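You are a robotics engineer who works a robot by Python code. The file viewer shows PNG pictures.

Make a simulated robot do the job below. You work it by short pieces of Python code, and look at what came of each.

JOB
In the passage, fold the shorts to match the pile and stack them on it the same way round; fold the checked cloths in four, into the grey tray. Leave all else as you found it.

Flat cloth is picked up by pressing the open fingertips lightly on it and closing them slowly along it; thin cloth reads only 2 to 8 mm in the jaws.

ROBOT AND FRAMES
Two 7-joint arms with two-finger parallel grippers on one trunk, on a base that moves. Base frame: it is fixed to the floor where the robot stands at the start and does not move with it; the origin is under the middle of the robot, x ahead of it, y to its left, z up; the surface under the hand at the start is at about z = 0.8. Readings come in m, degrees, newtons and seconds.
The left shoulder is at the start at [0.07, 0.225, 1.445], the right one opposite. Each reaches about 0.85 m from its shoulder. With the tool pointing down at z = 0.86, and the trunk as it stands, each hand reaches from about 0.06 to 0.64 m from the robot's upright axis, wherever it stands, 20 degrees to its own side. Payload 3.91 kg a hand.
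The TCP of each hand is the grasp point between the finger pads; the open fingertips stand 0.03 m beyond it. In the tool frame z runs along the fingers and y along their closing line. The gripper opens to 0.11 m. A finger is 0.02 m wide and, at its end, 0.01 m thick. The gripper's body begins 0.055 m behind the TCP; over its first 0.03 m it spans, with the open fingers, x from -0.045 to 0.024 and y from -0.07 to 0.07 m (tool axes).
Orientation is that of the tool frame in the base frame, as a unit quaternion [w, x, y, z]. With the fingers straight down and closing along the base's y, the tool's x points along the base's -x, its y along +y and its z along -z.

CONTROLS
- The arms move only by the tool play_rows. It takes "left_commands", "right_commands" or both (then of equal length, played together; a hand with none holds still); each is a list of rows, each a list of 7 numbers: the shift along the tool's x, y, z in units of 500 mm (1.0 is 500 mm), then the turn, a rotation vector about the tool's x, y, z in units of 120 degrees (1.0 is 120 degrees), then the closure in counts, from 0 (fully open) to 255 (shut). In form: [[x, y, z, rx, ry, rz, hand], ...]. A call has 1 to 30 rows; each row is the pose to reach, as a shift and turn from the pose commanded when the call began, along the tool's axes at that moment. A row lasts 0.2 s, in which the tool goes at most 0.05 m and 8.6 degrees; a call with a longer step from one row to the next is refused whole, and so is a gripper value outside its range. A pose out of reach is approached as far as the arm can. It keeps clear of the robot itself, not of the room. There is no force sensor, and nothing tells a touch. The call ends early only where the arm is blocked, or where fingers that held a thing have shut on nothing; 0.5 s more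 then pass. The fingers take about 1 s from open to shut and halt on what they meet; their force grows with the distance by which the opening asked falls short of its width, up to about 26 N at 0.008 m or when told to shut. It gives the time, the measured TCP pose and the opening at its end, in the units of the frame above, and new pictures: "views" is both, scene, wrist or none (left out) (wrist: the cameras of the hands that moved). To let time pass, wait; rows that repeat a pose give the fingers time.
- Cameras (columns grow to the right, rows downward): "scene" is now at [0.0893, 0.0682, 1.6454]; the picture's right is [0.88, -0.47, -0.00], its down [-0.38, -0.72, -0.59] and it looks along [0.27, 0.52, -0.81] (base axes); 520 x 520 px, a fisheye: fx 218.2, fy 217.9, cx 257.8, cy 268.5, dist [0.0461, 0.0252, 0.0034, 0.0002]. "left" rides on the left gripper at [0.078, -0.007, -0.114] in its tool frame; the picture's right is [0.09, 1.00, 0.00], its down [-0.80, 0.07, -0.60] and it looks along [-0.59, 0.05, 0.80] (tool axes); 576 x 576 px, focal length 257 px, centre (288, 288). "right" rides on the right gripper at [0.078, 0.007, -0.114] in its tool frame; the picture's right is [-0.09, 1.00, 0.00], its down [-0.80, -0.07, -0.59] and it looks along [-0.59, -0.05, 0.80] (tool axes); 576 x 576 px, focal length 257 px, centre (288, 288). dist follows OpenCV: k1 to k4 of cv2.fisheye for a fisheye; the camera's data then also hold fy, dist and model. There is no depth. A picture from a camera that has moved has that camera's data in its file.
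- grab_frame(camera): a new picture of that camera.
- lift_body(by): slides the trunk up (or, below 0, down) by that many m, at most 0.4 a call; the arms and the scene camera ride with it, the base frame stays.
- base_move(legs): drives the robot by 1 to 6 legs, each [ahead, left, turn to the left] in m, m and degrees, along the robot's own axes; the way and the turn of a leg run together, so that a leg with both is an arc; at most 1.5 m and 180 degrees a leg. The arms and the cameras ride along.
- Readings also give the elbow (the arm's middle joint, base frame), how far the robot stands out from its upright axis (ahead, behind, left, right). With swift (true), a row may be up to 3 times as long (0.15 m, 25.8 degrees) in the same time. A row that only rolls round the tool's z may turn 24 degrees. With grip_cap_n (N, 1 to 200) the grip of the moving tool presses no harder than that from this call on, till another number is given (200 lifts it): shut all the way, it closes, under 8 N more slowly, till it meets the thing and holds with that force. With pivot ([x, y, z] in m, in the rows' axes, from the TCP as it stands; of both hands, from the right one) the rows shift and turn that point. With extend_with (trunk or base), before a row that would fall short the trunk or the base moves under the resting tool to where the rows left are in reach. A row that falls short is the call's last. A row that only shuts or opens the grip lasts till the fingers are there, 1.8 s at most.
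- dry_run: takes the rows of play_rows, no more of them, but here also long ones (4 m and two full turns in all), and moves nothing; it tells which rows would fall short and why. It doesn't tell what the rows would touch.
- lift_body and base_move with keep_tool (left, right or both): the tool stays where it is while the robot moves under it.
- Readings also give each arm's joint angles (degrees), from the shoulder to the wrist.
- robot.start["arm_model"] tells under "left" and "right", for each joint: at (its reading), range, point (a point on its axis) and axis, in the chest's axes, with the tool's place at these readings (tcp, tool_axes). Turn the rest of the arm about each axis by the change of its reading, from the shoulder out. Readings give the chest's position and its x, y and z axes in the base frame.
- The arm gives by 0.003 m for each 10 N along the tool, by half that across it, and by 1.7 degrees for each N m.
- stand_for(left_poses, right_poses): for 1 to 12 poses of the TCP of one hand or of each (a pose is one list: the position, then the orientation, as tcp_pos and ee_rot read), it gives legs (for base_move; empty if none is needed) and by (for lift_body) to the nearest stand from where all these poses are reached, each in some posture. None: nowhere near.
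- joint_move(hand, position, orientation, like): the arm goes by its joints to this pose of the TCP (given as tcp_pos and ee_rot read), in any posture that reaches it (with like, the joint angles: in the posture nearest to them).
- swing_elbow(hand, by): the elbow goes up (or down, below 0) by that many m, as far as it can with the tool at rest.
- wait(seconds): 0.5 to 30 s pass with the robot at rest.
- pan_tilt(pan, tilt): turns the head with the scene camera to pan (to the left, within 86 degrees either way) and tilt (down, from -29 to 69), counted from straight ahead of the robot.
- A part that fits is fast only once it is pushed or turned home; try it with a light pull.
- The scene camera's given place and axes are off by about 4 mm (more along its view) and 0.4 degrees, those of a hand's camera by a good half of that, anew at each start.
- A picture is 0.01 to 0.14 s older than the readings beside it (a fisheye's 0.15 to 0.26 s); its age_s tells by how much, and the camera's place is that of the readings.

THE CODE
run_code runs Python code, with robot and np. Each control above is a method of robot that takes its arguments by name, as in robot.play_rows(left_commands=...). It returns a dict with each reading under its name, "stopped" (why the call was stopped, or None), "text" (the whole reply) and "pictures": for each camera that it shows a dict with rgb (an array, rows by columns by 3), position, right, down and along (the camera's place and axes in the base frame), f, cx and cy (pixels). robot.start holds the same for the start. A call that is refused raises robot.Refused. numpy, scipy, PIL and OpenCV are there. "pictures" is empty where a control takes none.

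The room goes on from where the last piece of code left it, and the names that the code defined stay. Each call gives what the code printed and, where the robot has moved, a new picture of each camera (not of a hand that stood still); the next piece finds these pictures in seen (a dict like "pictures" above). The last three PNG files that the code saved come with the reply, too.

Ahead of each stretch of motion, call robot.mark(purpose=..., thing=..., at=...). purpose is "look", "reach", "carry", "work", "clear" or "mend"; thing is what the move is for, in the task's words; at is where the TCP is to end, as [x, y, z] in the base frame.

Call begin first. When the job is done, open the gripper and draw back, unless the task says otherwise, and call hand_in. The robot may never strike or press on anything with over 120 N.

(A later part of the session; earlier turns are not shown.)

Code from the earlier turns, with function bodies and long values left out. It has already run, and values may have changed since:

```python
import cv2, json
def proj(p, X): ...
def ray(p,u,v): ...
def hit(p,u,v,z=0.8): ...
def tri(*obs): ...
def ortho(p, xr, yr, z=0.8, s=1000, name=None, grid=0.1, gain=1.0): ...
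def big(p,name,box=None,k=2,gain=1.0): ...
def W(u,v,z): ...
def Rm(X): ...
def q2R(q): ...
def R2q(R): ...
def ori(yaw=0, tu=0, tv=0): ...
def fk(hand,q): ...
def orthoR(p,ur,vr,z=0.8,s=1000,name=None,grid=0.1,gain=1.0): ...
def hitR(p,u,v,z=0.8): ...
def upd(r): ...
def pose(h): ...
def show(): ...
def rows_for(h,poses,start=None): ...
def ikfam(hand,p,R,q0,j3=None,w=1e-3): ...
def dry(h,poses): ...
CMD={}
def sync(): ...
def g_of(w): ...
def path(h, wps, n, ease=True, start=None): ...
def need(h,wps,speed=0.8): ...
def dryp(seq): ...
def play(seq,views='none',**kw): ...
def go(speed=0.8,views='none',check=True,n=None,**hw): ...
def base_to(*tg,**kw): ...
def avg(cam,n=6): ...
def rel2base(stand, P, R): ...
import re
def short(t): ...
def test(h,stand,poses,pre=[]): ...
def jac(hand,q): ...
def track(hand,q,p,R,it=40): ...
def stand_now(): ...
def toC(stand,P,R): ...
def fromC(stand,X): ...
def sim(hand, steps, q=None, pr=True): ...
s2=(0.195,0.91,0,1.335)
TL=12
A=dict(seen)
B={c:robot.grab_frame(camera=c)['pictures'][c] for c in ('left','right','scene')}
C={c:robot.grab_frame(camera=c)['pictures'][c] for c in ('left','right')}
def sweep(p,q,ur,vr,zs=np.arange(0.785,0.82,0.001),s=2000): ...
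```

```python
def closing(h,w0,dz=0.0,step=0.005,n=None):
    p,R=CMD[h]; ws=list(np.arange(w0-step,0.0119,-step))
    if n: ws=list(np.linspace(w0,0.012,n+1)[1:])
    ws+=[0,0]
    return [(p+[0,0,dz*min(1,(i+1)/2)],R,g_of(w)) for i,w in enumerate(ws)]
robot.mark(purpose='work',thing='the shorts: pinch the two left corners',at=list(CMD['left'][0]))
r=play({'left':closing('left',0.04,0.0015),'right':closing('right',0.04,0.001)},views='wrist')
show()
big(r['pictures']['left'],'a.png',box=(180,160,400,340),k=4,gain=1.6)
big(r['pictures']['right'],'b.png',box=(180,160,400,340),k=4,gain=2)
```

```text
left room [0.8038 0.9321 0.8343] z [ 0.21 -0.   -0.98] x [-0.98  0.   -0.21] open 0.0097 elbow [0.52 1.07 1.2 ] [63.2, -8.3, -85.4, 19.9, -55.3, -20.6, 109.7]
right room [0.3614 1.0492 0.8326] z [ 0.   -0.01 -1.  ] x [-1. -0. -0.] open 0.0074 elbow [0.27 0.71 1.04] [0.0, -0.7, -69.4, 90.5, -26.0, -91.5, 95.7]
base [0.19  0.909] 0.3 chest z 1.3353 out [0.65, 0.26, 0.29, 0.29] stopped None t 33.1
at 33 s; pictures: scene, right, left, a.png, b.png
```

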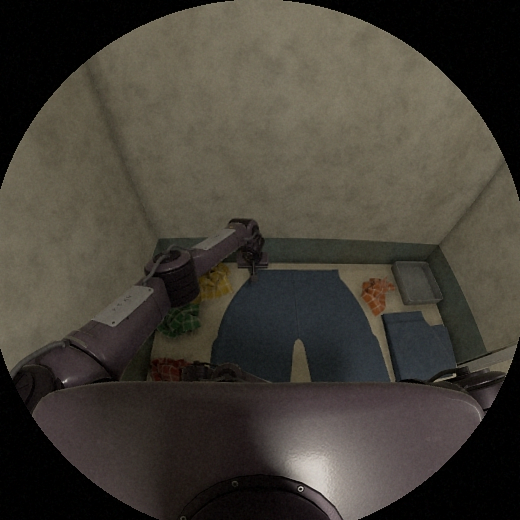

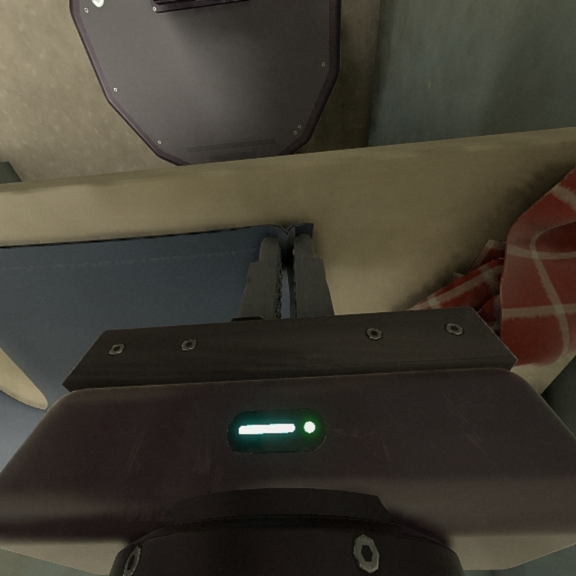

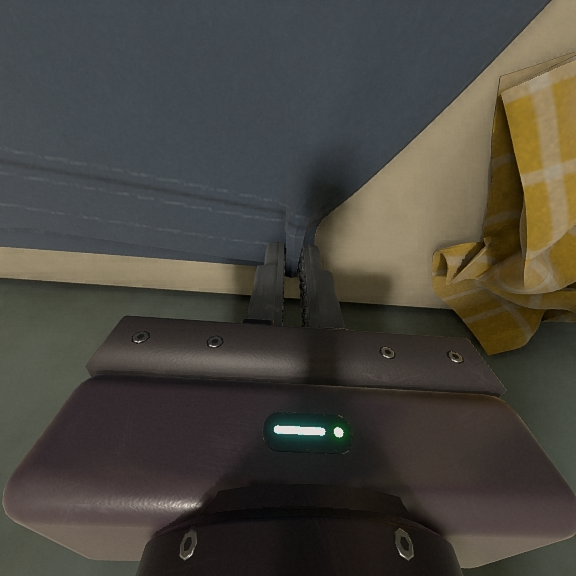

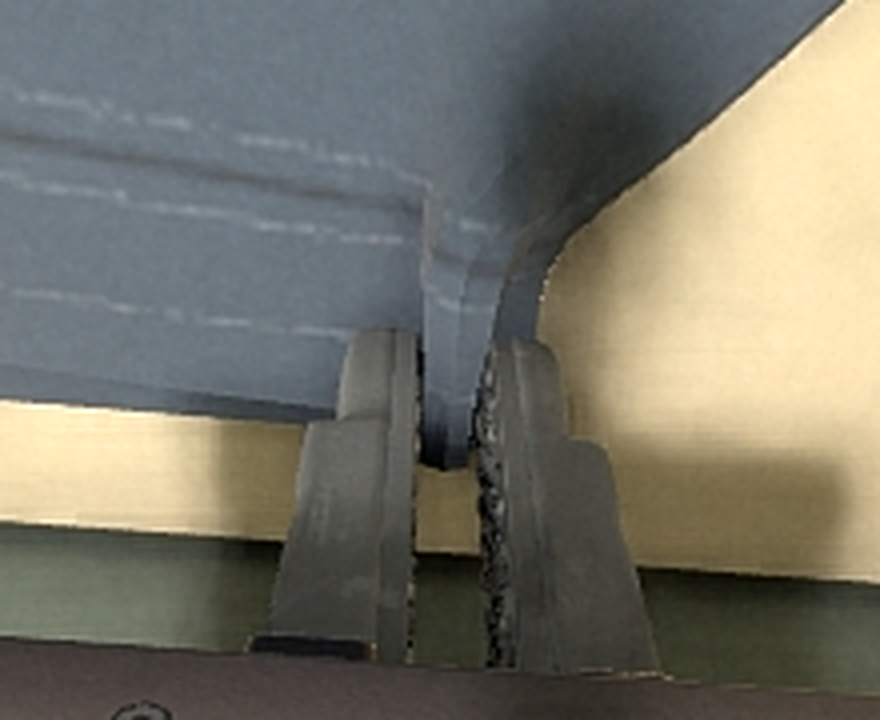

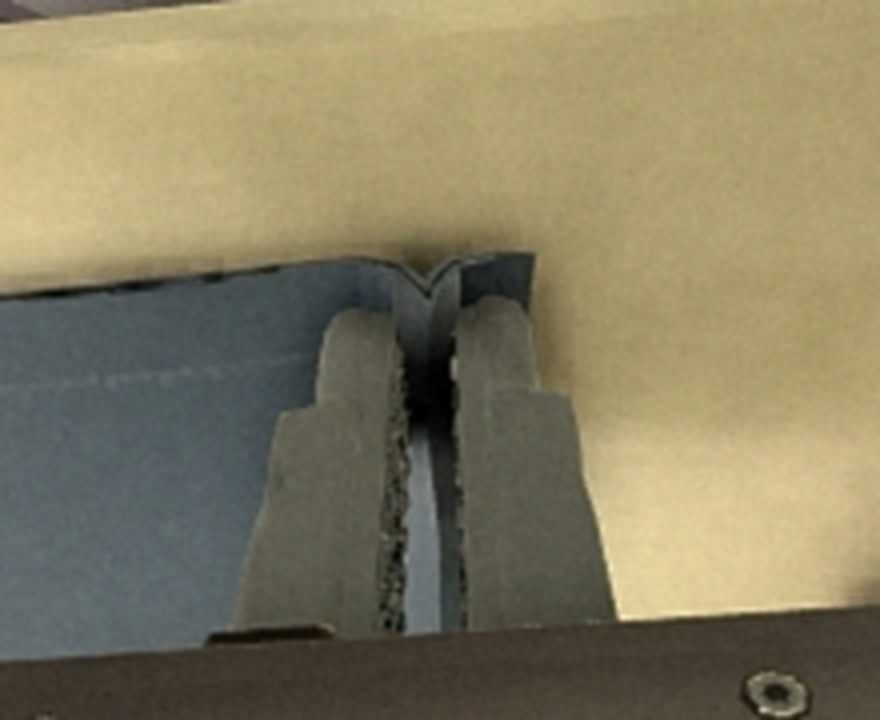

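```python
orthoR(seen['scene'],(0.25,0.95),(0.05,1.35),name='a.png',gain=1.7,grid=0.05)
orthoR(B['scene'],(0.25,0.95),(0.05,1.35),name='b.png',gain=1.7,grid=0.05)
def tip2tcp(u,v,z,R): return W(u,v,z)-R.apply([0,0,0.03])
s2=stand_now(); s3=(s2[0],s2[1]-0.23,s2[2],s2[3])
for tu,tv in ((20,10),(25,15),(25,25),(30,25)):
  RL=ori(0,tu,tv); print(tu,tv)
  sim('left',[(s2,Rm(tip2tcp(0.81,0.895,0.89,ori(0,18,0))),ori(0,18,0)),(s3,Rm(tip2tcp(0.81,0.632,0.812,RL)),RL)])
  print(test('left',s2,[(Rm(tip2tcp(0.81,0.895,0.89,ori(0,18,0))),ori(0,18,0)),(Rm(tip2tcp(0.81,0.632+0.23,0.812,RL)),RL)]))
RR=ori(0,0,40)
sim('right',[(s2,Rm(tip2tcp(0.361,0.92,0.96,ori(0,0,10))),ori(0,0,10)),(s3,Rm(tip2tcp(0.361,0.515,0.812,RR)),RR)])
print(test('right',s2,[(Rm(tip2tcp(0.361,1.02,0.88,ori(0,0,0))),ori(0,0,0)),(Rm(tip2tcp(0.361,0.92,0.96,ori(0,0,10))),ori(0,0,10)),(Rm(tip2tcp(0.361,0.58+0.23,0.92,ori(0,0,25))),ori(0,0,25)),(Rm(tip2tcp(0.361,0.515+0.23,0.812,RR)),RR)]))
```

```text
20 10
  left [0.801 0.895 0.919] q [ 68   0 -84  47 -64 -31 126] err 0.000 elbow [0.54 1.12 1.23] wrist [0.74 0.93 1.17]
  left [0.8   0.627 0.84 ] q [ 55 -19 -62  16 -30 -55  81] err 0.000 elbow [0.49 0.79 1.18] wrist [0.71 0.65 1.07]
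left hand would fall short: row 2 (row 2: the arm would meet the robot's body; short by 0.005 m and 1.0 degrees; the last pose is in reach with the trunk moved by -0.1 m)
25 15
  left [0.801 0.895 0.919] q [ 68   0 -84  47 -64 -31 126] err 0.000 elbow [0.54 1.12 1.23] wrist [0.74 0.93 1.17]
  left [0.797 0.624 0.838] q [ 54 -21 -70  16 -27 -56  85] err 0.000 elbow [0.48 0.78 1.18] wrist [0.69 0.63 1.06]
left hand would fall short: row 2 (row 2: the arm would meet the robot's body; short by 0.01 m and 2.0 degrees; the last pose is in reach with the trunk moved by -0.1 m)
25 25
  left [0.801 0.895 0.919] q [ 68   0 -84  47 -64 -31 126] err 0.000 elbow [0.54 1.12 1.23] wrist [0.74 0.93 1.17]
  left [0.798 0.62  0.836] q [ 53 -22 -72  16 -25 -63  84] err 0.024 elbow [0.48 0.78 1.18] wrist [0.68 0.62 1.05]
left hand would fall short: row 2 (row 2: the arm would meet the robot's body; short by 0.031 m and 8.0 degrees; the last pose is in reach with the trunk moved by -0.2 m)
30 25
  left [0.801 0.895 0.919] q [ 68   0 -84  47 -64 -31 126] err 0.000 elbow [0.54 1.12 1.23] wrist [0.74 0.93 1.17]
  left [0.795 0.62  0.835] q [ 49 -21 -73  21  -8 -67  72] err 0.011 elbow [0.47 0.78 1.16] wrist [0.66 0.61 1.03]
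left hand would fall short: row 2 (row 2: the arm would meet the robot's body; short by 0.043 m and 13.0 degrees; the last pose is in reach with the trunk moved by -0.15 m)
  right [0.361 0.915 0.99 ] q [ -31    9  -43  139  -30 -105   70] err 0.000 elbow [0.12 0.65 1.07] wrist [0.34 0.82 1.15]
  right [0.361 0.496 0.835] q [ -31  -22   16  113   81 -114 -108] err 0.013 elbow [0.13 0.56 1.08] wrist [0.39 0.46 1.  ]
right hand would fall short: row 2, 3, 4 (row 2: the arm would meet the robot's body; short by 0.082 m and 6.0 degrees; another posture of the arm reaches the last pose)
at 33 s; pictures: scene, a.png, b.png
```

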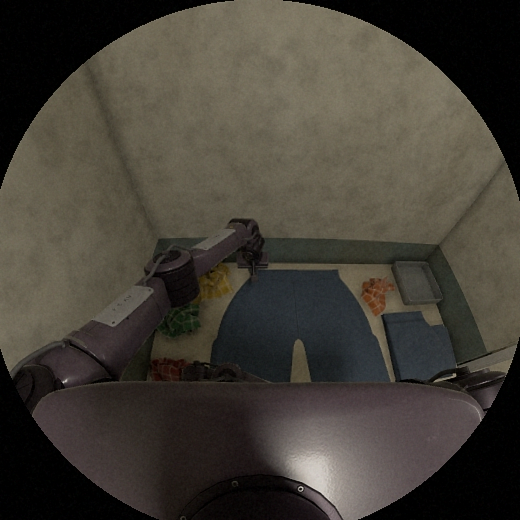

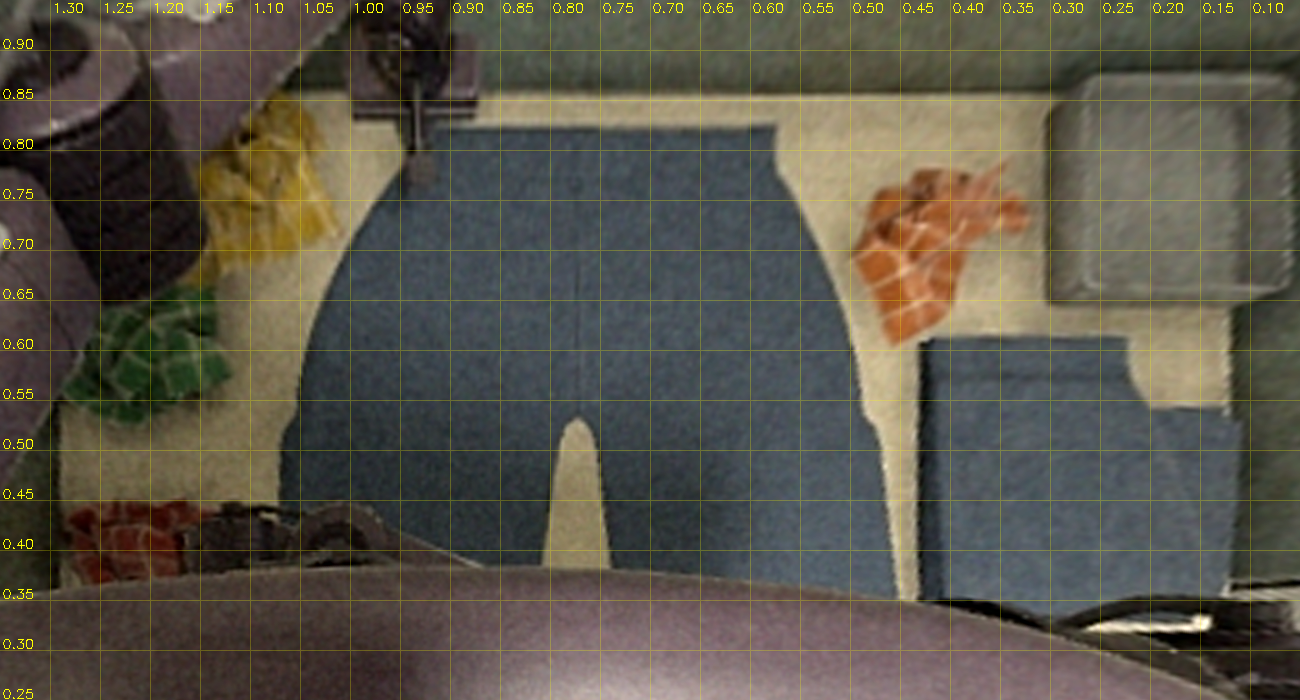

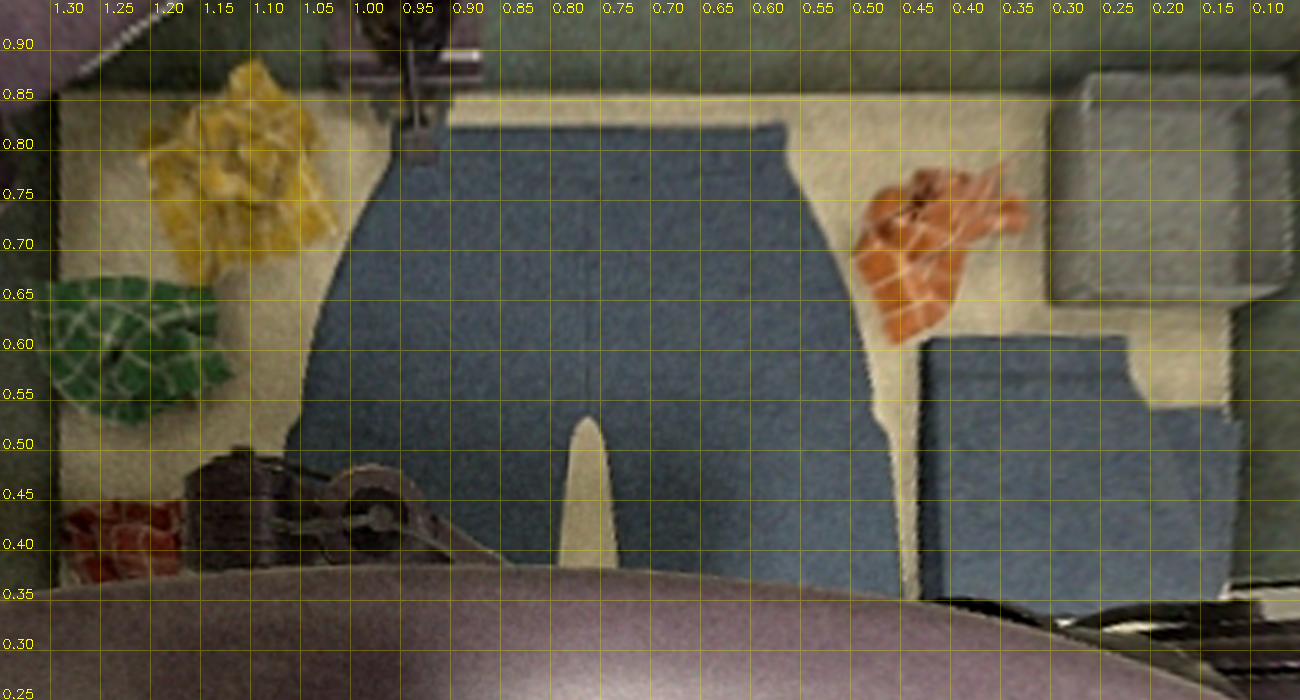

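```python
def tp(u,v,z,R,g=255): return (tip2tcp(u,v,z,R),R,g)
D=0.25
for zt in (0.93,0.91,0.89):
  for tu in (0,-10,-20):
    for v1 in (0.98,0.93):
      w=[tp(0.361,1.03,0.85,ori(0,tu*.4,0)),tp(0.361,v1,zt,ori(0,tu,5)),tp(0.361,0.58+D,min(zt,0.91),ori(0,tu,22)),tp(0.361,0.51+D,0.812,ori(0,0,35))]
      t=short(dryp({'right':path('right',w,28)}))
      print(zt,tu,v1,t[:170])
for tu,tv in ((15,0),(20,5),(20,10),(25,10),(25,15)):
    w=[tp(0.81,0.925,0.84,ori(0,14,0)),tp(0.81,0.90,0.88,ori(0,18,0)),tp(0.81,0.623+D,0.812,ori(0,tu,tv))]
    print(tu,tv,short(dryp({'left':path('left',w,20)}))[:200])
```

```text
0.93 0 0.98 right hand would fall short: row 9, 10, 11, 12, 13, 14, 15, 16, 17, 18, 19, 20, 21, 22, 23, 24, 25, 26, 27, 28 (row 9: the arm would meet the robot's body; short by 0.005
0.93 0 0.93 right hand would fall short: row 11, 12, 13, 14, 15, 16, 17, 18, 19, 20, 21, 22, 23, 24, 25, 26, 27, 28 (row 11: the arm would meet the robot's body; short by 0.012 m and
0.93 -10 0.98 right hand would fall short: row 12, 13, 14, 15, 16, 17, 18, 19, 20, 21, 22, 23, 24, 25, 26, 27, 28 (row 12: the arm would meet the robot's body; short by 0.017 m and 2.0
0.93 -10 0.93 right hand would fall short: row 12, 13, 14, 15, 16, 17, 18, 19, 20, 21, 22, 23, 24, 25, 26, 27, 28 (row 12: the arm would meet the robot's body; short by 0.008 m and 0.0
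0.93 -20 0.98 right hand would fall short: row 10, 11, 15, 16, 17, 18, 19, 20, 21, 22, 23, 24, 25, 26, 27, 28 (row 10: joint 6 at its end; short by 0.012 m and 2.0 degrees; another pos
0.93 -20 0.93 right hand would fall short: row 12, 13, 14, 15, 16, 17, 18, 19, 20, 21, 22, 23, 24, 25, 26, 27, 28 (row 12: joint 6 at its end; short by 0.017 m and 2.0 degrees; another
0.91 0 0.98 right hand would fall short: row 10, 11, 12, 13, 14, 15, 16, 17, 18, 19, 20, 21, 22, 23, 24, 25, 26, 27, 28 (row 10: the arm would meet the robot's body; short by 0.005 m
0.91 0 0.93 right hand would fall short: row 12, 13, 14, 15, 16, 17, 18, 19, 20, 21, 22, 23, 24, 25, 26, 27, 28 (row 12: the arm would meet the robot's body; short by 0.005 m and 0.0
0.91 -10 0.98 right hand would fall short: row 15, 16, 17, 18, 19, 20, 21, 22, 23, 24, 25, 26, 27, 28 (row 15: the arm would meet the robot's body; short by 0.018 m and 2.0 degrees; an
0.91 -10 0.93 right hand would fall short: row 14, 15, 16, 17, 18, 19, 20, 21, 22, 23, 24, 25, 26, 27, 28 (row 14: the arm would meet the robot's body; short by 0.006 m and 1.0 degrees
0.91 -20 0.98 right hand would fall short: row 14, 15, 16, 17, 18, 19, 20, 21, 22, 23, 24, 25, 26, 27, 28 (row 14: the arm would meet the robot's body; short by 0.007 m and 1.0 degrees
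0.91 -20 0.93 right hand would fall short: row 15, 16, 17, 18, 19, 20, 21, 22, 23, 24, 25, 26, 27, 28 (row 15: the arm would meet the robot's body; short by 0.017 m and 3.0 degrees; an
0.89 0 0.98 right hand would fall short: row 18, 19, 20, 21, 22, 23, 24, 25, 26, 27, 28 (row 18: the arm would meet the robot's body; short by 0.011 m and 1.0 degrees; another postur
0.89 0 0.93 right hand would fall short: row 18, 19, 20, 21, 22, 23, 24, 25, 26, 27, 28 (row 18: the arm would meet the robot's body; short by 0.008 m and 1.0 degrees; another postur
0.89 -10 0.98 right hand would fall short: row 18, 19, 20, 21, 22, 23, 24, 25, 26, 27, 28 (row 18: the arm would meet the robot's body; short by 0.013 m and 1.0 degrees; another postur
0.89 -10 0.93 right hand would fall short: row 18, 19, 20, 21, 22, 23, 24, 25, 26, 27, 28 (row 18: the arm would meet the robot's body; short by 0.011 m and 2.0 degrees; another postur
0.89 -20 0.98 right hand would fall short: row 14, 15, 16, 17, 18, 19, 20, 21, 22, 23, 24, 25, 26, 27, 28 (row 14: the arm would meet the robot's body; short by 0.009 m and 1.0 degrees
0.89 -20 0.93 right hand would fall short: row 15, 16, 17, 18, 19, 20, 21, 22, 23, 24, 25, 26, 27, 28 (row 15: the arm would meet the robot's body; short by 0.018 m and 3.0 degrees; an
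15 0 every row is in reach
20 5 every row is in reach
20 10 every row is in reach
25 10 every row is in reach
25 15 every row is in reach
at 33 s; pictures: scene
```

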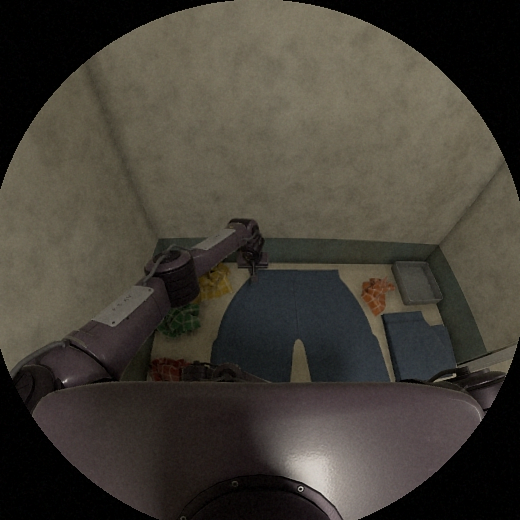

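```python
def first_short(t):
    m=re.search(r'fall short: row (\d+).*?\((row \d+: .*?degrees)',t); return m.group(2) if m else 'ok'
for D in (0.26,0.36,0.42):
 for zt in (0.91,0.89):
  for bow in (0,0.03):
    for tv in (15,35):
      w=[tp(0.361,1.035,0.85,ori(0,0,0)),tp(0.361+bow,1.0,zt,ori(0,-8,0)),tp(0.361+bow,0.57+D,min(zt,0.89),ori(0,-8,tv*.5)),tp(0.361,0.50+D,0.812,ori(0,0,tv))]
      print(D,zt,bow,tv,first_short(dryp({'right':path('right',w,28)})))
```

```text
0.26 0.91 0 15 row 25: the arm would meet the robot's body; short by 0.012 m and 1.0 degrees
0.26 0.91 0 35 row 18: the arm would meet the robot's body; short by 0.009 m and 1.0 degrees
0.26 0.91 0.03 15 row 25: the arm would meet the robot's body; short by 0.006 m and 1.0 degrees
0.26 0.91 0.03 35 row 19: the arm would meet the robot's body; short by 0.008 m and 1.0 degrees
0.26 0.89 0 15 row 24: the arm would meet the robot's body; short by 0.003 m and 0.0 degrees
0.26 0.89 0 35 row 19: the arm would meet the robot's body; short by 0.014 m and 1.0 degrees
0.26 0.89 0.03 15 row 25: the arm would meet the robot's body; short by 0.009 m and 1.0 degrees
0.26 0.89 0.03 35 row 19: the arm would meet the robot's body; short by 0.015 m and 1.0 degrees
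0.36 0.91 0 15 ok
0.36 0.91 0 35 row 21: the arm would meet the robot's body; short by 0.015 m and 3.0 degrees
0.36 0.91 0.03 15 ok
0.36 0.91 0.03 35 row 21: the arm would meet the robot's body; short by 0.007 m and 1.0 degrees
0.36 0.89 0 15 ok
0.36 0.89 0 35 row 20: the arm would meet the robot's body; short by 0.006 m and 1.0 degrees
0.36 0.89 0.03 15 ok
0.36 0.89 0.03 35 row 21: the arm would meet the robot's body; short by 0.013 m and 2.0 degrees
0.42 0.91 0 15 ok
0.42 0.91 0 35 ok
0.42 0.91 0.03 15 ok
0.42 0.91 0.03 35 row 24: the arm would meet the robot's body; short by 0.009 m and 1.0 degrees
0.42 0.89 0 15 ok
0.42 0.89 0 35 ok
0.42 0.89 0.03 15 ok
0.42 0.89 0.03 35 ok
at 33 s; pictures: scene
```

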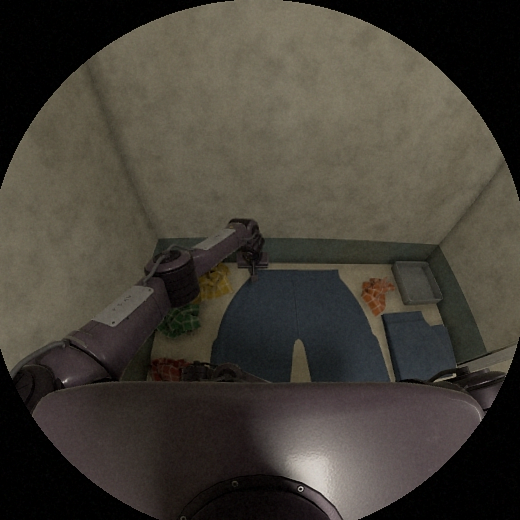

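```python
robot.mark(purpose='work',thing='the shorts: fold the left half over the right',at=list(W(0.80,0.625,0.84)))
go(left=[tp(0.81,0.925,0.835,ori(0,14,0)),tp(0.81,0.895,0.88,ori(0,16,0))],
   right=[tp(0.361,1.038,0.85,ori(0,-3,0)),tp(0.364,1.0,0.91,ori(0,-8,0))],speed=0.5)
show()
```

```text
left room [0.8016 0.8946 0.9091] z [ 0.28 -0.   -0.96] x [-0.96 -0.   -0.28] open 0.0086 elbow [0.54 1.11 1.23] [68.4, -2.2, -84.4, 41.8, -63.5, -28.7, 125.0]
right room [0.3681 1.0004 0.94  ] z [-0.14 -0.   -0.99] x [-0.99 -0.    0.14] open 0.0072 elbow [0.18 0.73 1.05] [-18.1, -5.6, -51.2, 112.4, -30.8, -113.2, 79.4]
base [0.19  0.909] 0.3 chest z 1.3355 out [0.64, 0.26, 0.28, 0.29] stopped None t 35.3
at 35 s; pictures: scene, right, left
```

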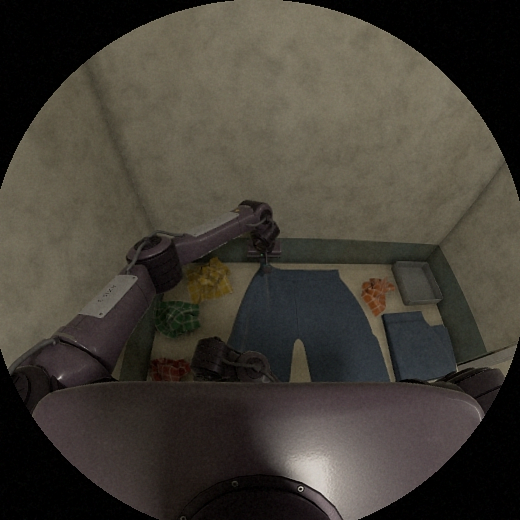

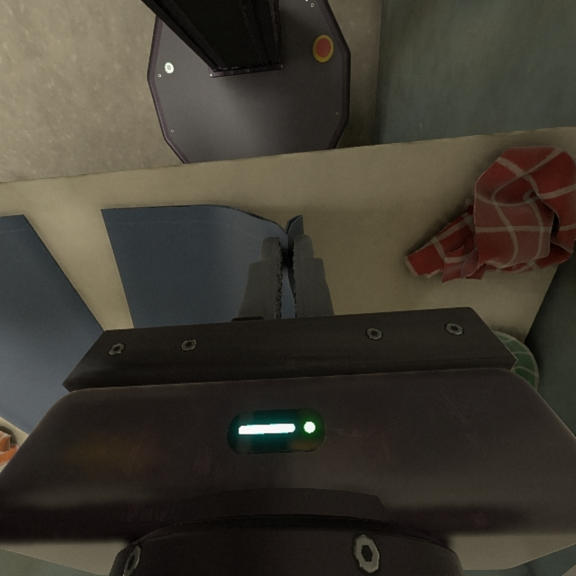

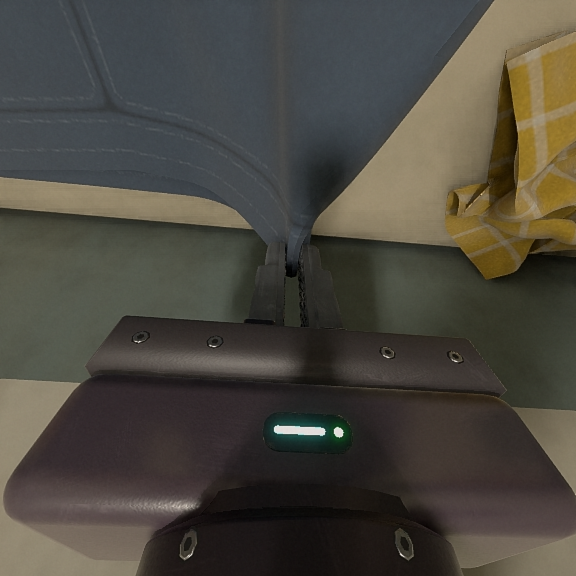

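```python
r=base_to((0.19,0.765,0.3),keep_tool='left'); show()
if not r['stopped']:
    r=base_to((0.19,0.535,0.3)); show()
orthoR(r['pictures']['scene'],(0.25,0.95),(0.05,1.35),name='a.png',gain=1.7,grid=0.05)
```

```text
legs [[-0.001, -0.144, 0.0]]
left room [0.8016 0.8933 0.9085] z [ 0.28 -0.   -0.96] x [-0.96 -0.   -0.28] open 0.0086 elbow [0.52 1.09 1.23] [67.4, 22.6, -83.9, 63.0, -63.3, -26.2, 121.9]
right room [0.3689 0.8552 0.9399] z [-0.14 -0.   -0.99] x [-0.99 -0.    0.14] open 0.0072 elbow [0.18 0.59 1.05] [-18.1, -5.7, -51.2, 112.5, -30.8, -113.3, 79.3]
base [0.189 0.764] 0.5 chest z 1.3344 out [0.64, 0.26, 0.4, 0.28] stopped None t 38.7
legs [[-0.001, -0.229, -0.2]]
left room [0.8017 0.6609 0.9088] z [ 0.28 -0.   -0.96] x [-0.96  0.   -0.28] open 0.0086 elbow [0.52 0.86 1.23] [67.3, 22.5, -83.9, 63.0, -63.3, -26.3, 122.0]
right room [0.3688 0.6252 0.9399] z [-0.14 -0.   -0.99] x [-0.99  0.    0.14] open 0.0072 elbow [0.19 0.34 1.04] [-15.8, -3.3, -54.3, 113.0, -22.6, -112.5, 75.2]
base [0.192 0.538] 0.1 chest z 1.3346 out [0.64, 0.26, 0.39, 0.29] stopped None t 42.0
at 42 s; pictures: scene, right, left, a.png
```

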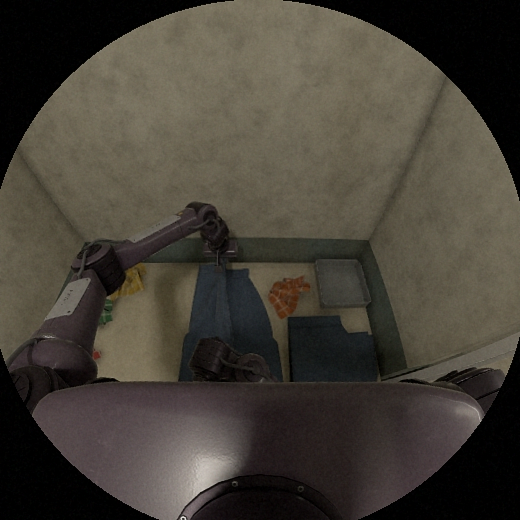

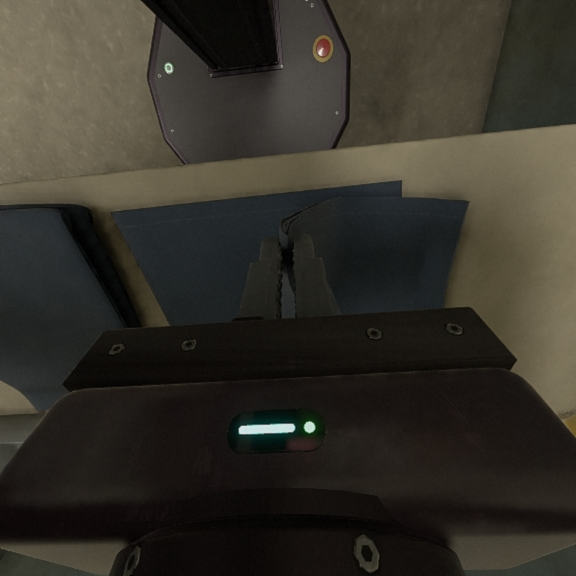

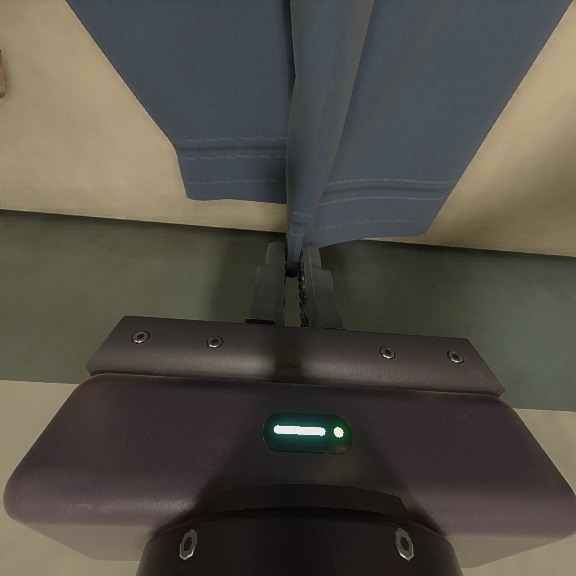

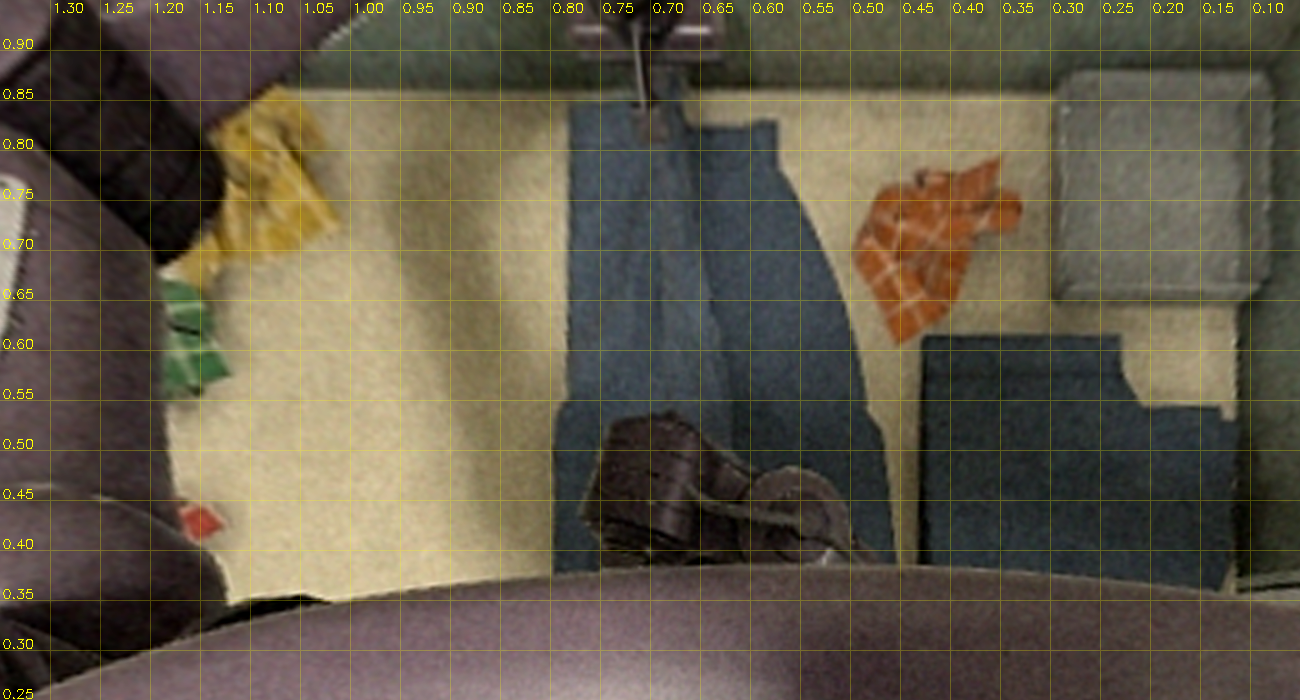

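```python
L,R_=seen['left'],seen['right']
print('waist R corner',hitR(L,187,199,0.807),'notch',hitR(L,177,150,0.803))
print('hem R outer',hitR(R_,111,212,0.803),'inner',hitR(R_,402,181,0.803),'upper leg inner',hitR(R_,469,201,0.803))
print('fold at waist',hitR(L,425,234,0.815))
RL=ori(0,18,30); RR=ori(0,0,30)
print(short(dryp({'left':path('left',[tp(0.81,0.635,0.85,ori(0,17,15)),tp(0.81,0.612,0.815,RL),tp(0.81,0.58,0.812,RL),tp(0.80,0.57,0.88,ori(0,15,10))],20),
 'right':path('right',[tp(0.362,0.55,0.875,ori(0,-4,15)),tp(0.361,0.495,0.815,RR),tp(0.361,0.46,0.812,RR),tp(0.38,0.45,0.88,ori(0,0,10))],20)})))
sim('right',[(stand_now(),Rm(tp(0.361,0.495,0.815,RR)[0]),RR)]);sim('left',[(stand_now(),Rm(tp(0.81,0.612,0.815,RL)[0]),RL)])
```

```text
waist R corner [0.82947397 0.57695212 0.807     ] notch [0.79112979 0.57731345 0.803     ]
hem R outer [0.34898689 0.44839354 0.803     ] inner [0.34549304 0.73490716 0.803     ] upper leg inner [0.36947713 0.80137042 0.803     ]
fold at waist [0.838751   0.78648791 0.815     ]
right hand would fall short: row 10 (row 10: the arm would meet the robot's body; short by 0.018 m and 3.0 degrees; another posture of the arm reaches the last pose)
  right [0.361 0.48  0.841] q [-49 -20   9 120 -66 -66  42] err 0.000 elbow [0.06 0.41 1.13] wrist [0.31 0.33 1.01]
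  left [0.801 0.597 0.84 ] q [ 59 -20 -76   5 -43 -58  93] err 0.000 elbow [0.5  0.64 1.2 ] wrist [0.73 0.54 1.06]
at 46 s; pictures: scene
```

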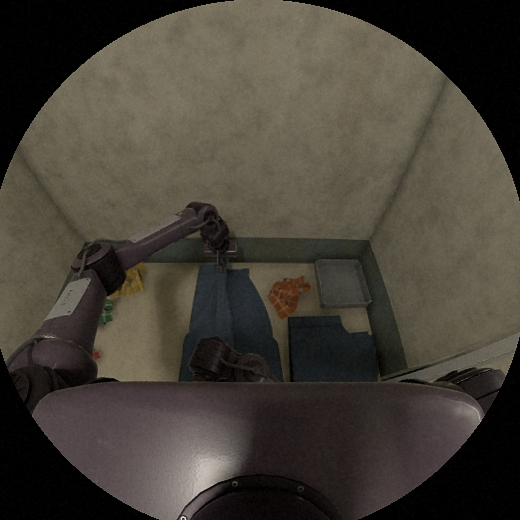

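```python
RL=ori(0,17,22); RR=ori(0,0,20)
wl=[tp(0.81,0.636,0.85,ori(0,17,12)),tp(0.81,0.619,0.816,RL)]
wr=[tp(0.362,0.545,0.87,ori(0,-4,12)),tp(0.362,0.491,0.816,RR)]
go(left=wl,right=wr,speed=0.5); show()
```

```text
left room [0.8015 0.6068 0.8432] z [ 0.29  0.37 -0.88] x [-0.96  0.06 -0.29] open 0.0085 elbow [0.52 0.68 1.2 ] [63.1, -12.1, -91.9, 18.2, -60.0, -39.3, 115.5]
right room [0.3623 0.4807 0.8436] z [ 0.    0.34 -0.94] x [-1. -0. -0.] open 0.007 elbow [0.05 0.28 1.12] [-47.7, 6.1, -13.8, 123.9, -36.2, -67.0, 48.1]
base [0.192 0.537] 0.1 chest z 1.3346 out [0.64, 0.26, 0.29, 0.31] stopped None t 48.4
at 48 s; pictures: scene, right, left
```

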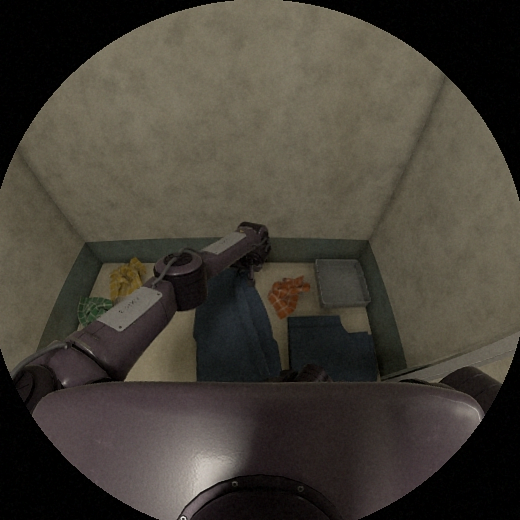

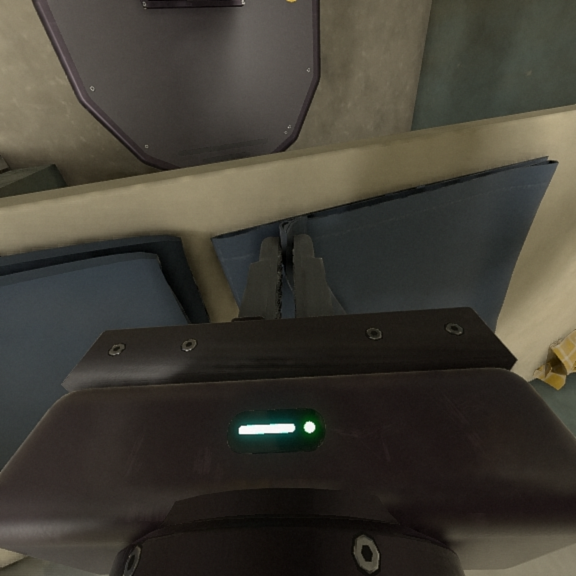

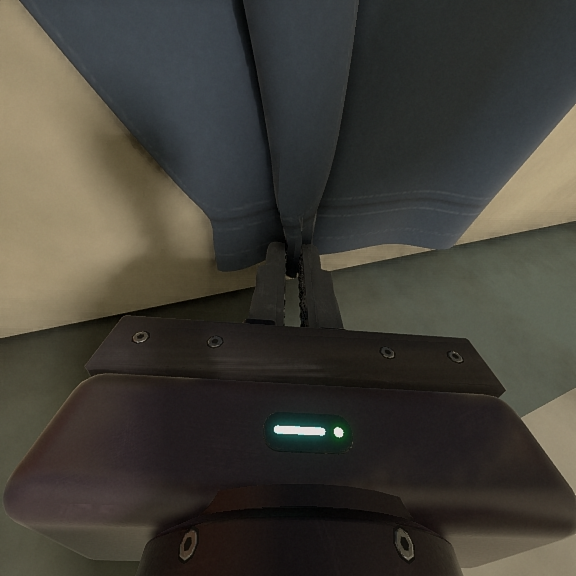

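```python
robot.mark(purpose='clear',thing='the shorts: let go of the corners',at=list(W(0.78,0.58,0.92)))
g=g_of(0.035)
sl=[tp(0.81,0.618,0.816,ori(0,17,20),g),tp(0.81,0.616,0.816,ori(0,17,18),g),tp(0.81,0.614,0.816,ori(0,17,16),g),tp(0.81,0.612,0.816,ori(0,17,14),g)]
sr=[tp(0.362,0.490,0.816,ori(0,0,18),g),tp(0.362,0.488,0.816,ori(0,0,16),g),tp(0.362,0.486,0.816,ori(0,0,14),g),tp(0.362,0.484,0.816,ori(0,0,12),g)]
sl+=path('left',[tp(0.81,0.585,0.816,ori(0,17,5),g),tp(0.805,0.565,0.825,ori(0,17,0),g),tp(0.77,0.60,0.90,ori(0,12,0),g)],10,start=sl[-1])
sr+=path('right',[tp(0.362,0.468,0.817,ori(0,0,5),g),tp(0.362,0.445,0.835,ori(0,0,0),g),tp(0.40,0.45,0.89,ori(0,0,0),g)],10,start=sr[-1])
t=dryp({'left':sl,'right':sr}); print(t)
if 'short' not in t:
    play({'left':sl,'right':sr}); show()
```

```text
every row is in reach
left room [0.764  0.6006 0.9296] z [ 0.21 -0.   -0.98] x [-0.98  0.   -0.21] open 0.0355 elbow [0.53 0.83 1.22] [67.1, 16.7, -80.2, 66.2, -73.5, -29.7, 132.1]
right room [0.4005 0.4501 0.9197] z [ 0. -0. -1.] x [-1.  0. -0.] open 0.035 elbow [0.13 0.21 1.08] [-30.4, 21.9, -34.4, 134.4, -10.2, -97.6, 50.3]
base [0.192 0.537] 0.1 chest z 1.3344 out [0.61, 0.26, 0.37, 0.4] stopped None t 51.8
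at 52 s; pictures: scene, right, left
```

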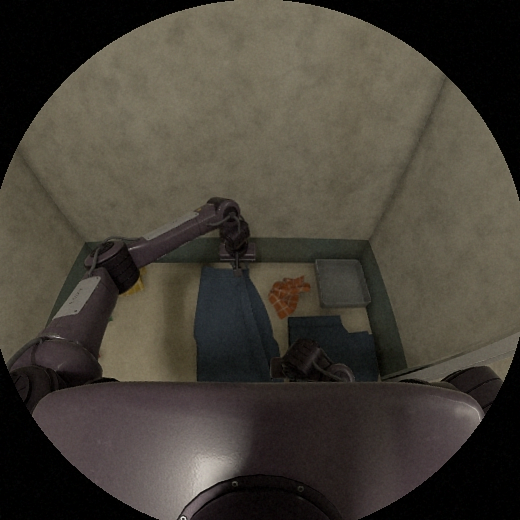

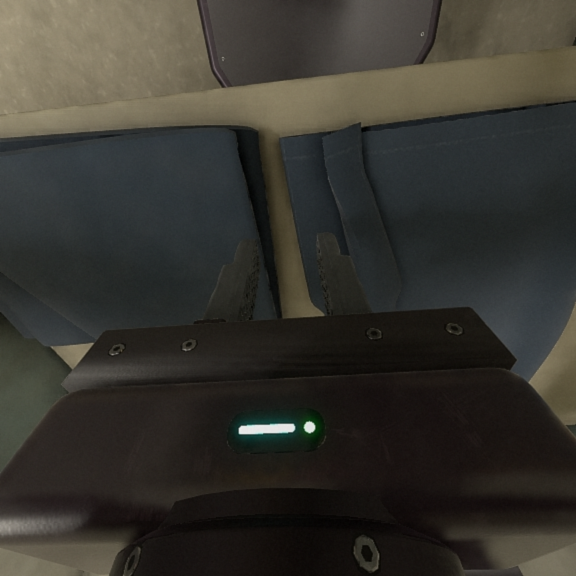

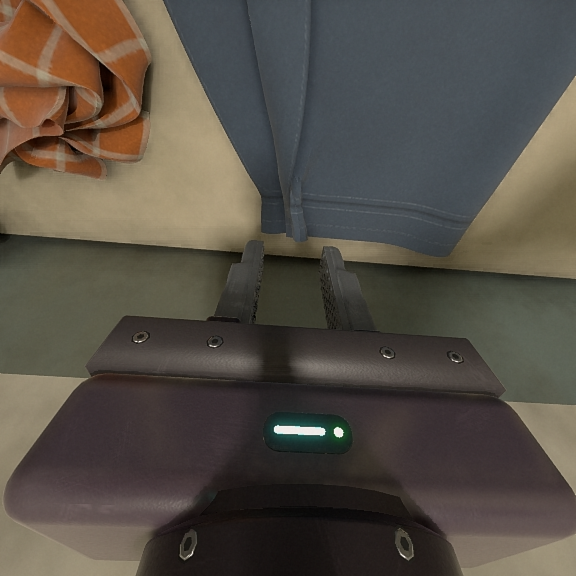

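```python
L=avg('left',4);R_=avg('right',4);S=avg('scene',8)
orthoR(L,(0.6,0.88),(0.45,0.82),z=0.808,name='a.png',gain=1.6,grid=0.025,s=3000)
orthoR(R_,(0.3,0.58),(0.4,0.77),z=0.808,name='b.png',gain=2.4,grid=0.025,s=3000)
orthoR(S,(0.3,0.9),(0.35,0.9),z=0.808,name='c.png',gain=2.4,grid=0.05,s=1600)
```

```text
at 52 s; pictures: a.png, b.png, c.png
```

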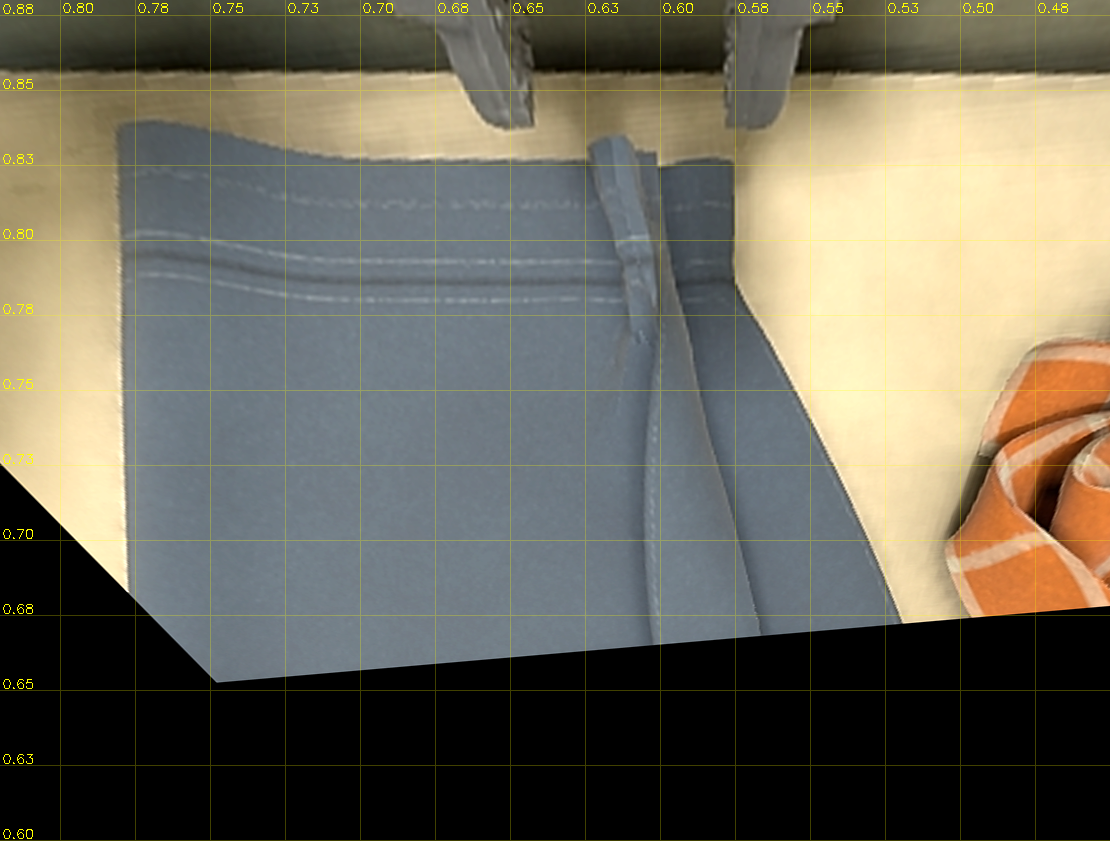

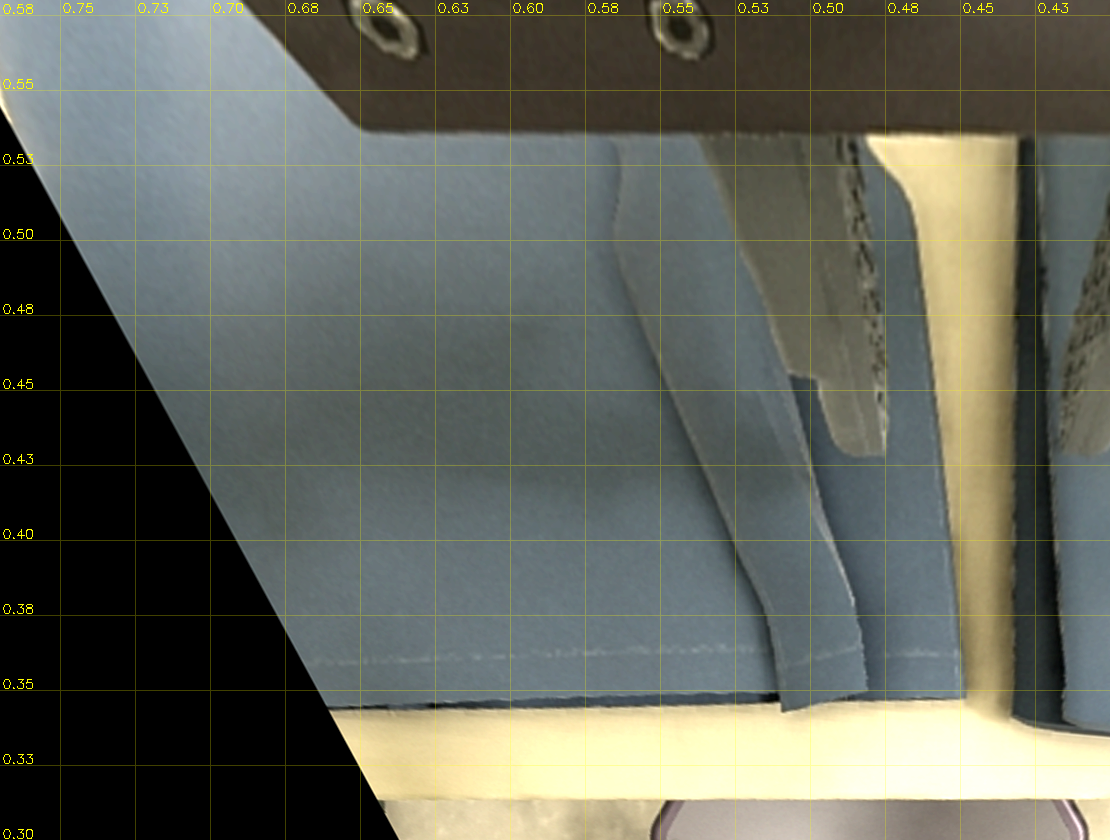

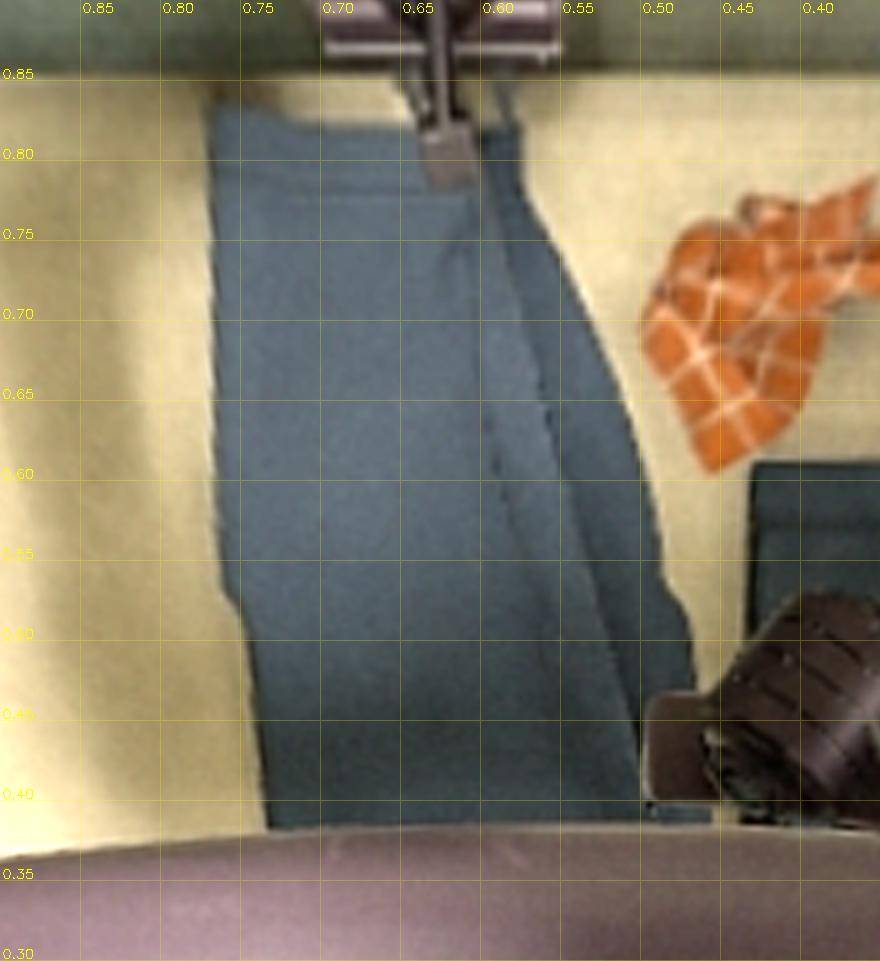

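```python
Y=ori(-90)
s=stand_now()
wl=[tp(0.735,0.655,0.86,Y,0),tp(0.735,0.648,0.809,Y,0)]; wr=[tp(0.47,0.595,0.86,Y,0),tp(0.47,0.592,0.809,Y,0)]
wl2=[tp(0.735,0.525,0.809,Y,0),tp(0.72,0.52,0.87,Y,0)]; wr2=[tp(0.47,0.465,0.809,Y,0),tp(0.48,0.465,0.87,Y,0)]
sim('left',[(s,Rm(w[0]),w[1]) for w in wl+wl2]); sim('right',[(s,Rm(w[0]),w[1]) for w in wr+wr2])
print(short(dryp({'left':path('left',wl+wl2,30),'right':path('right',wr+wr2,30)})))
```

```text
left [0.735 0.655 0.89 ] q [ 74  19 -99  63 -71  -7  44] err 0.000 elbow [0.54 0.84 1.25] wrist [0.74 0.66 1.16]
  left [0.735 0.648 0.839] q [  70   14 -102   53  -65   -6   40] err 0.000 elbow [0.54 0.81 1.23] wrist [0.74 0.65 1.11]
  left [0.735 0.525 0.839] q [  68  -10 -103   29  -67   -3   41] err 0.000 elbow [0.53 0.69 1.22] wrist [0.74 0.53 1.11]
  left [0.72 0.52 0.9 ] q [ 73  -1 -97  49 -74  -8  51] err 0.000 elbow [0.55 0.73 1.25] wrist [0.73 0.53 1.17]
  right [0.47  0.595 0.89 ] q [   1    6  -60  105   18 -101  133] err 0.000 elbow [0.28 0.3  1.03] wrist [0.42 0.54 1.07]
  right [0.47  0.592 0.839] q [ -2   5 -58  98  17 -93 131] err 0.000 elbow [0.26 0.3  1.03] wrist [0.41 0.54 1.03]
  right [0.47  0.465 0.839] q [-18  15 -38 113  15 -90 116] err 0.000 elbow [0.19 0.24 1.05] wrist [0.4  0.43 1.03]
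  right [0.48  0.465 0.9  ] q [ -15   16  -39  122   15 -101  117] err 0.000 elbow [0.2  0.24 1.05] wrist [0.41 0.43 1.08]
every row is in reach
at 52 s; pictures: scene
```

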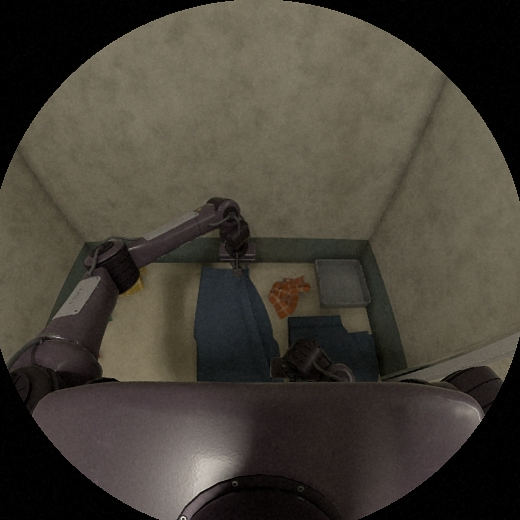

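```python
robot.mark(purpose='mend',thing='the shorts: turn the upper edge out flat',at=list(W(0.47,0.465,0.839)))
go(left=wl,right=wr,speed=0.9); show()
```

```text
left room [0.7349 0.6491 0.8391] z [ 0. -0. -1.] x [-0.  1. -0.] open 0.1095 elbow [0.53 0.82 1.23] [69.0, 14.5, -100.4, 53.8, -65.1, -7.6, 39.6]
right room [0.4708 0.5919 0.8394] z [-0. -0. -1.] x [-0.  1. -0.] open 0.1098 elbow [0.26 0.3  1.03] [-1.9, 5.2, -58.4, 97.9, 19.8, -92.7, 128.7]
base [0.192 0.537] 0.1 chest z 1.3349 out [0.62, 0.26, 0.36, 0.3] stopped None t 56.0
at 56 s; pictures: scene, right, left
```

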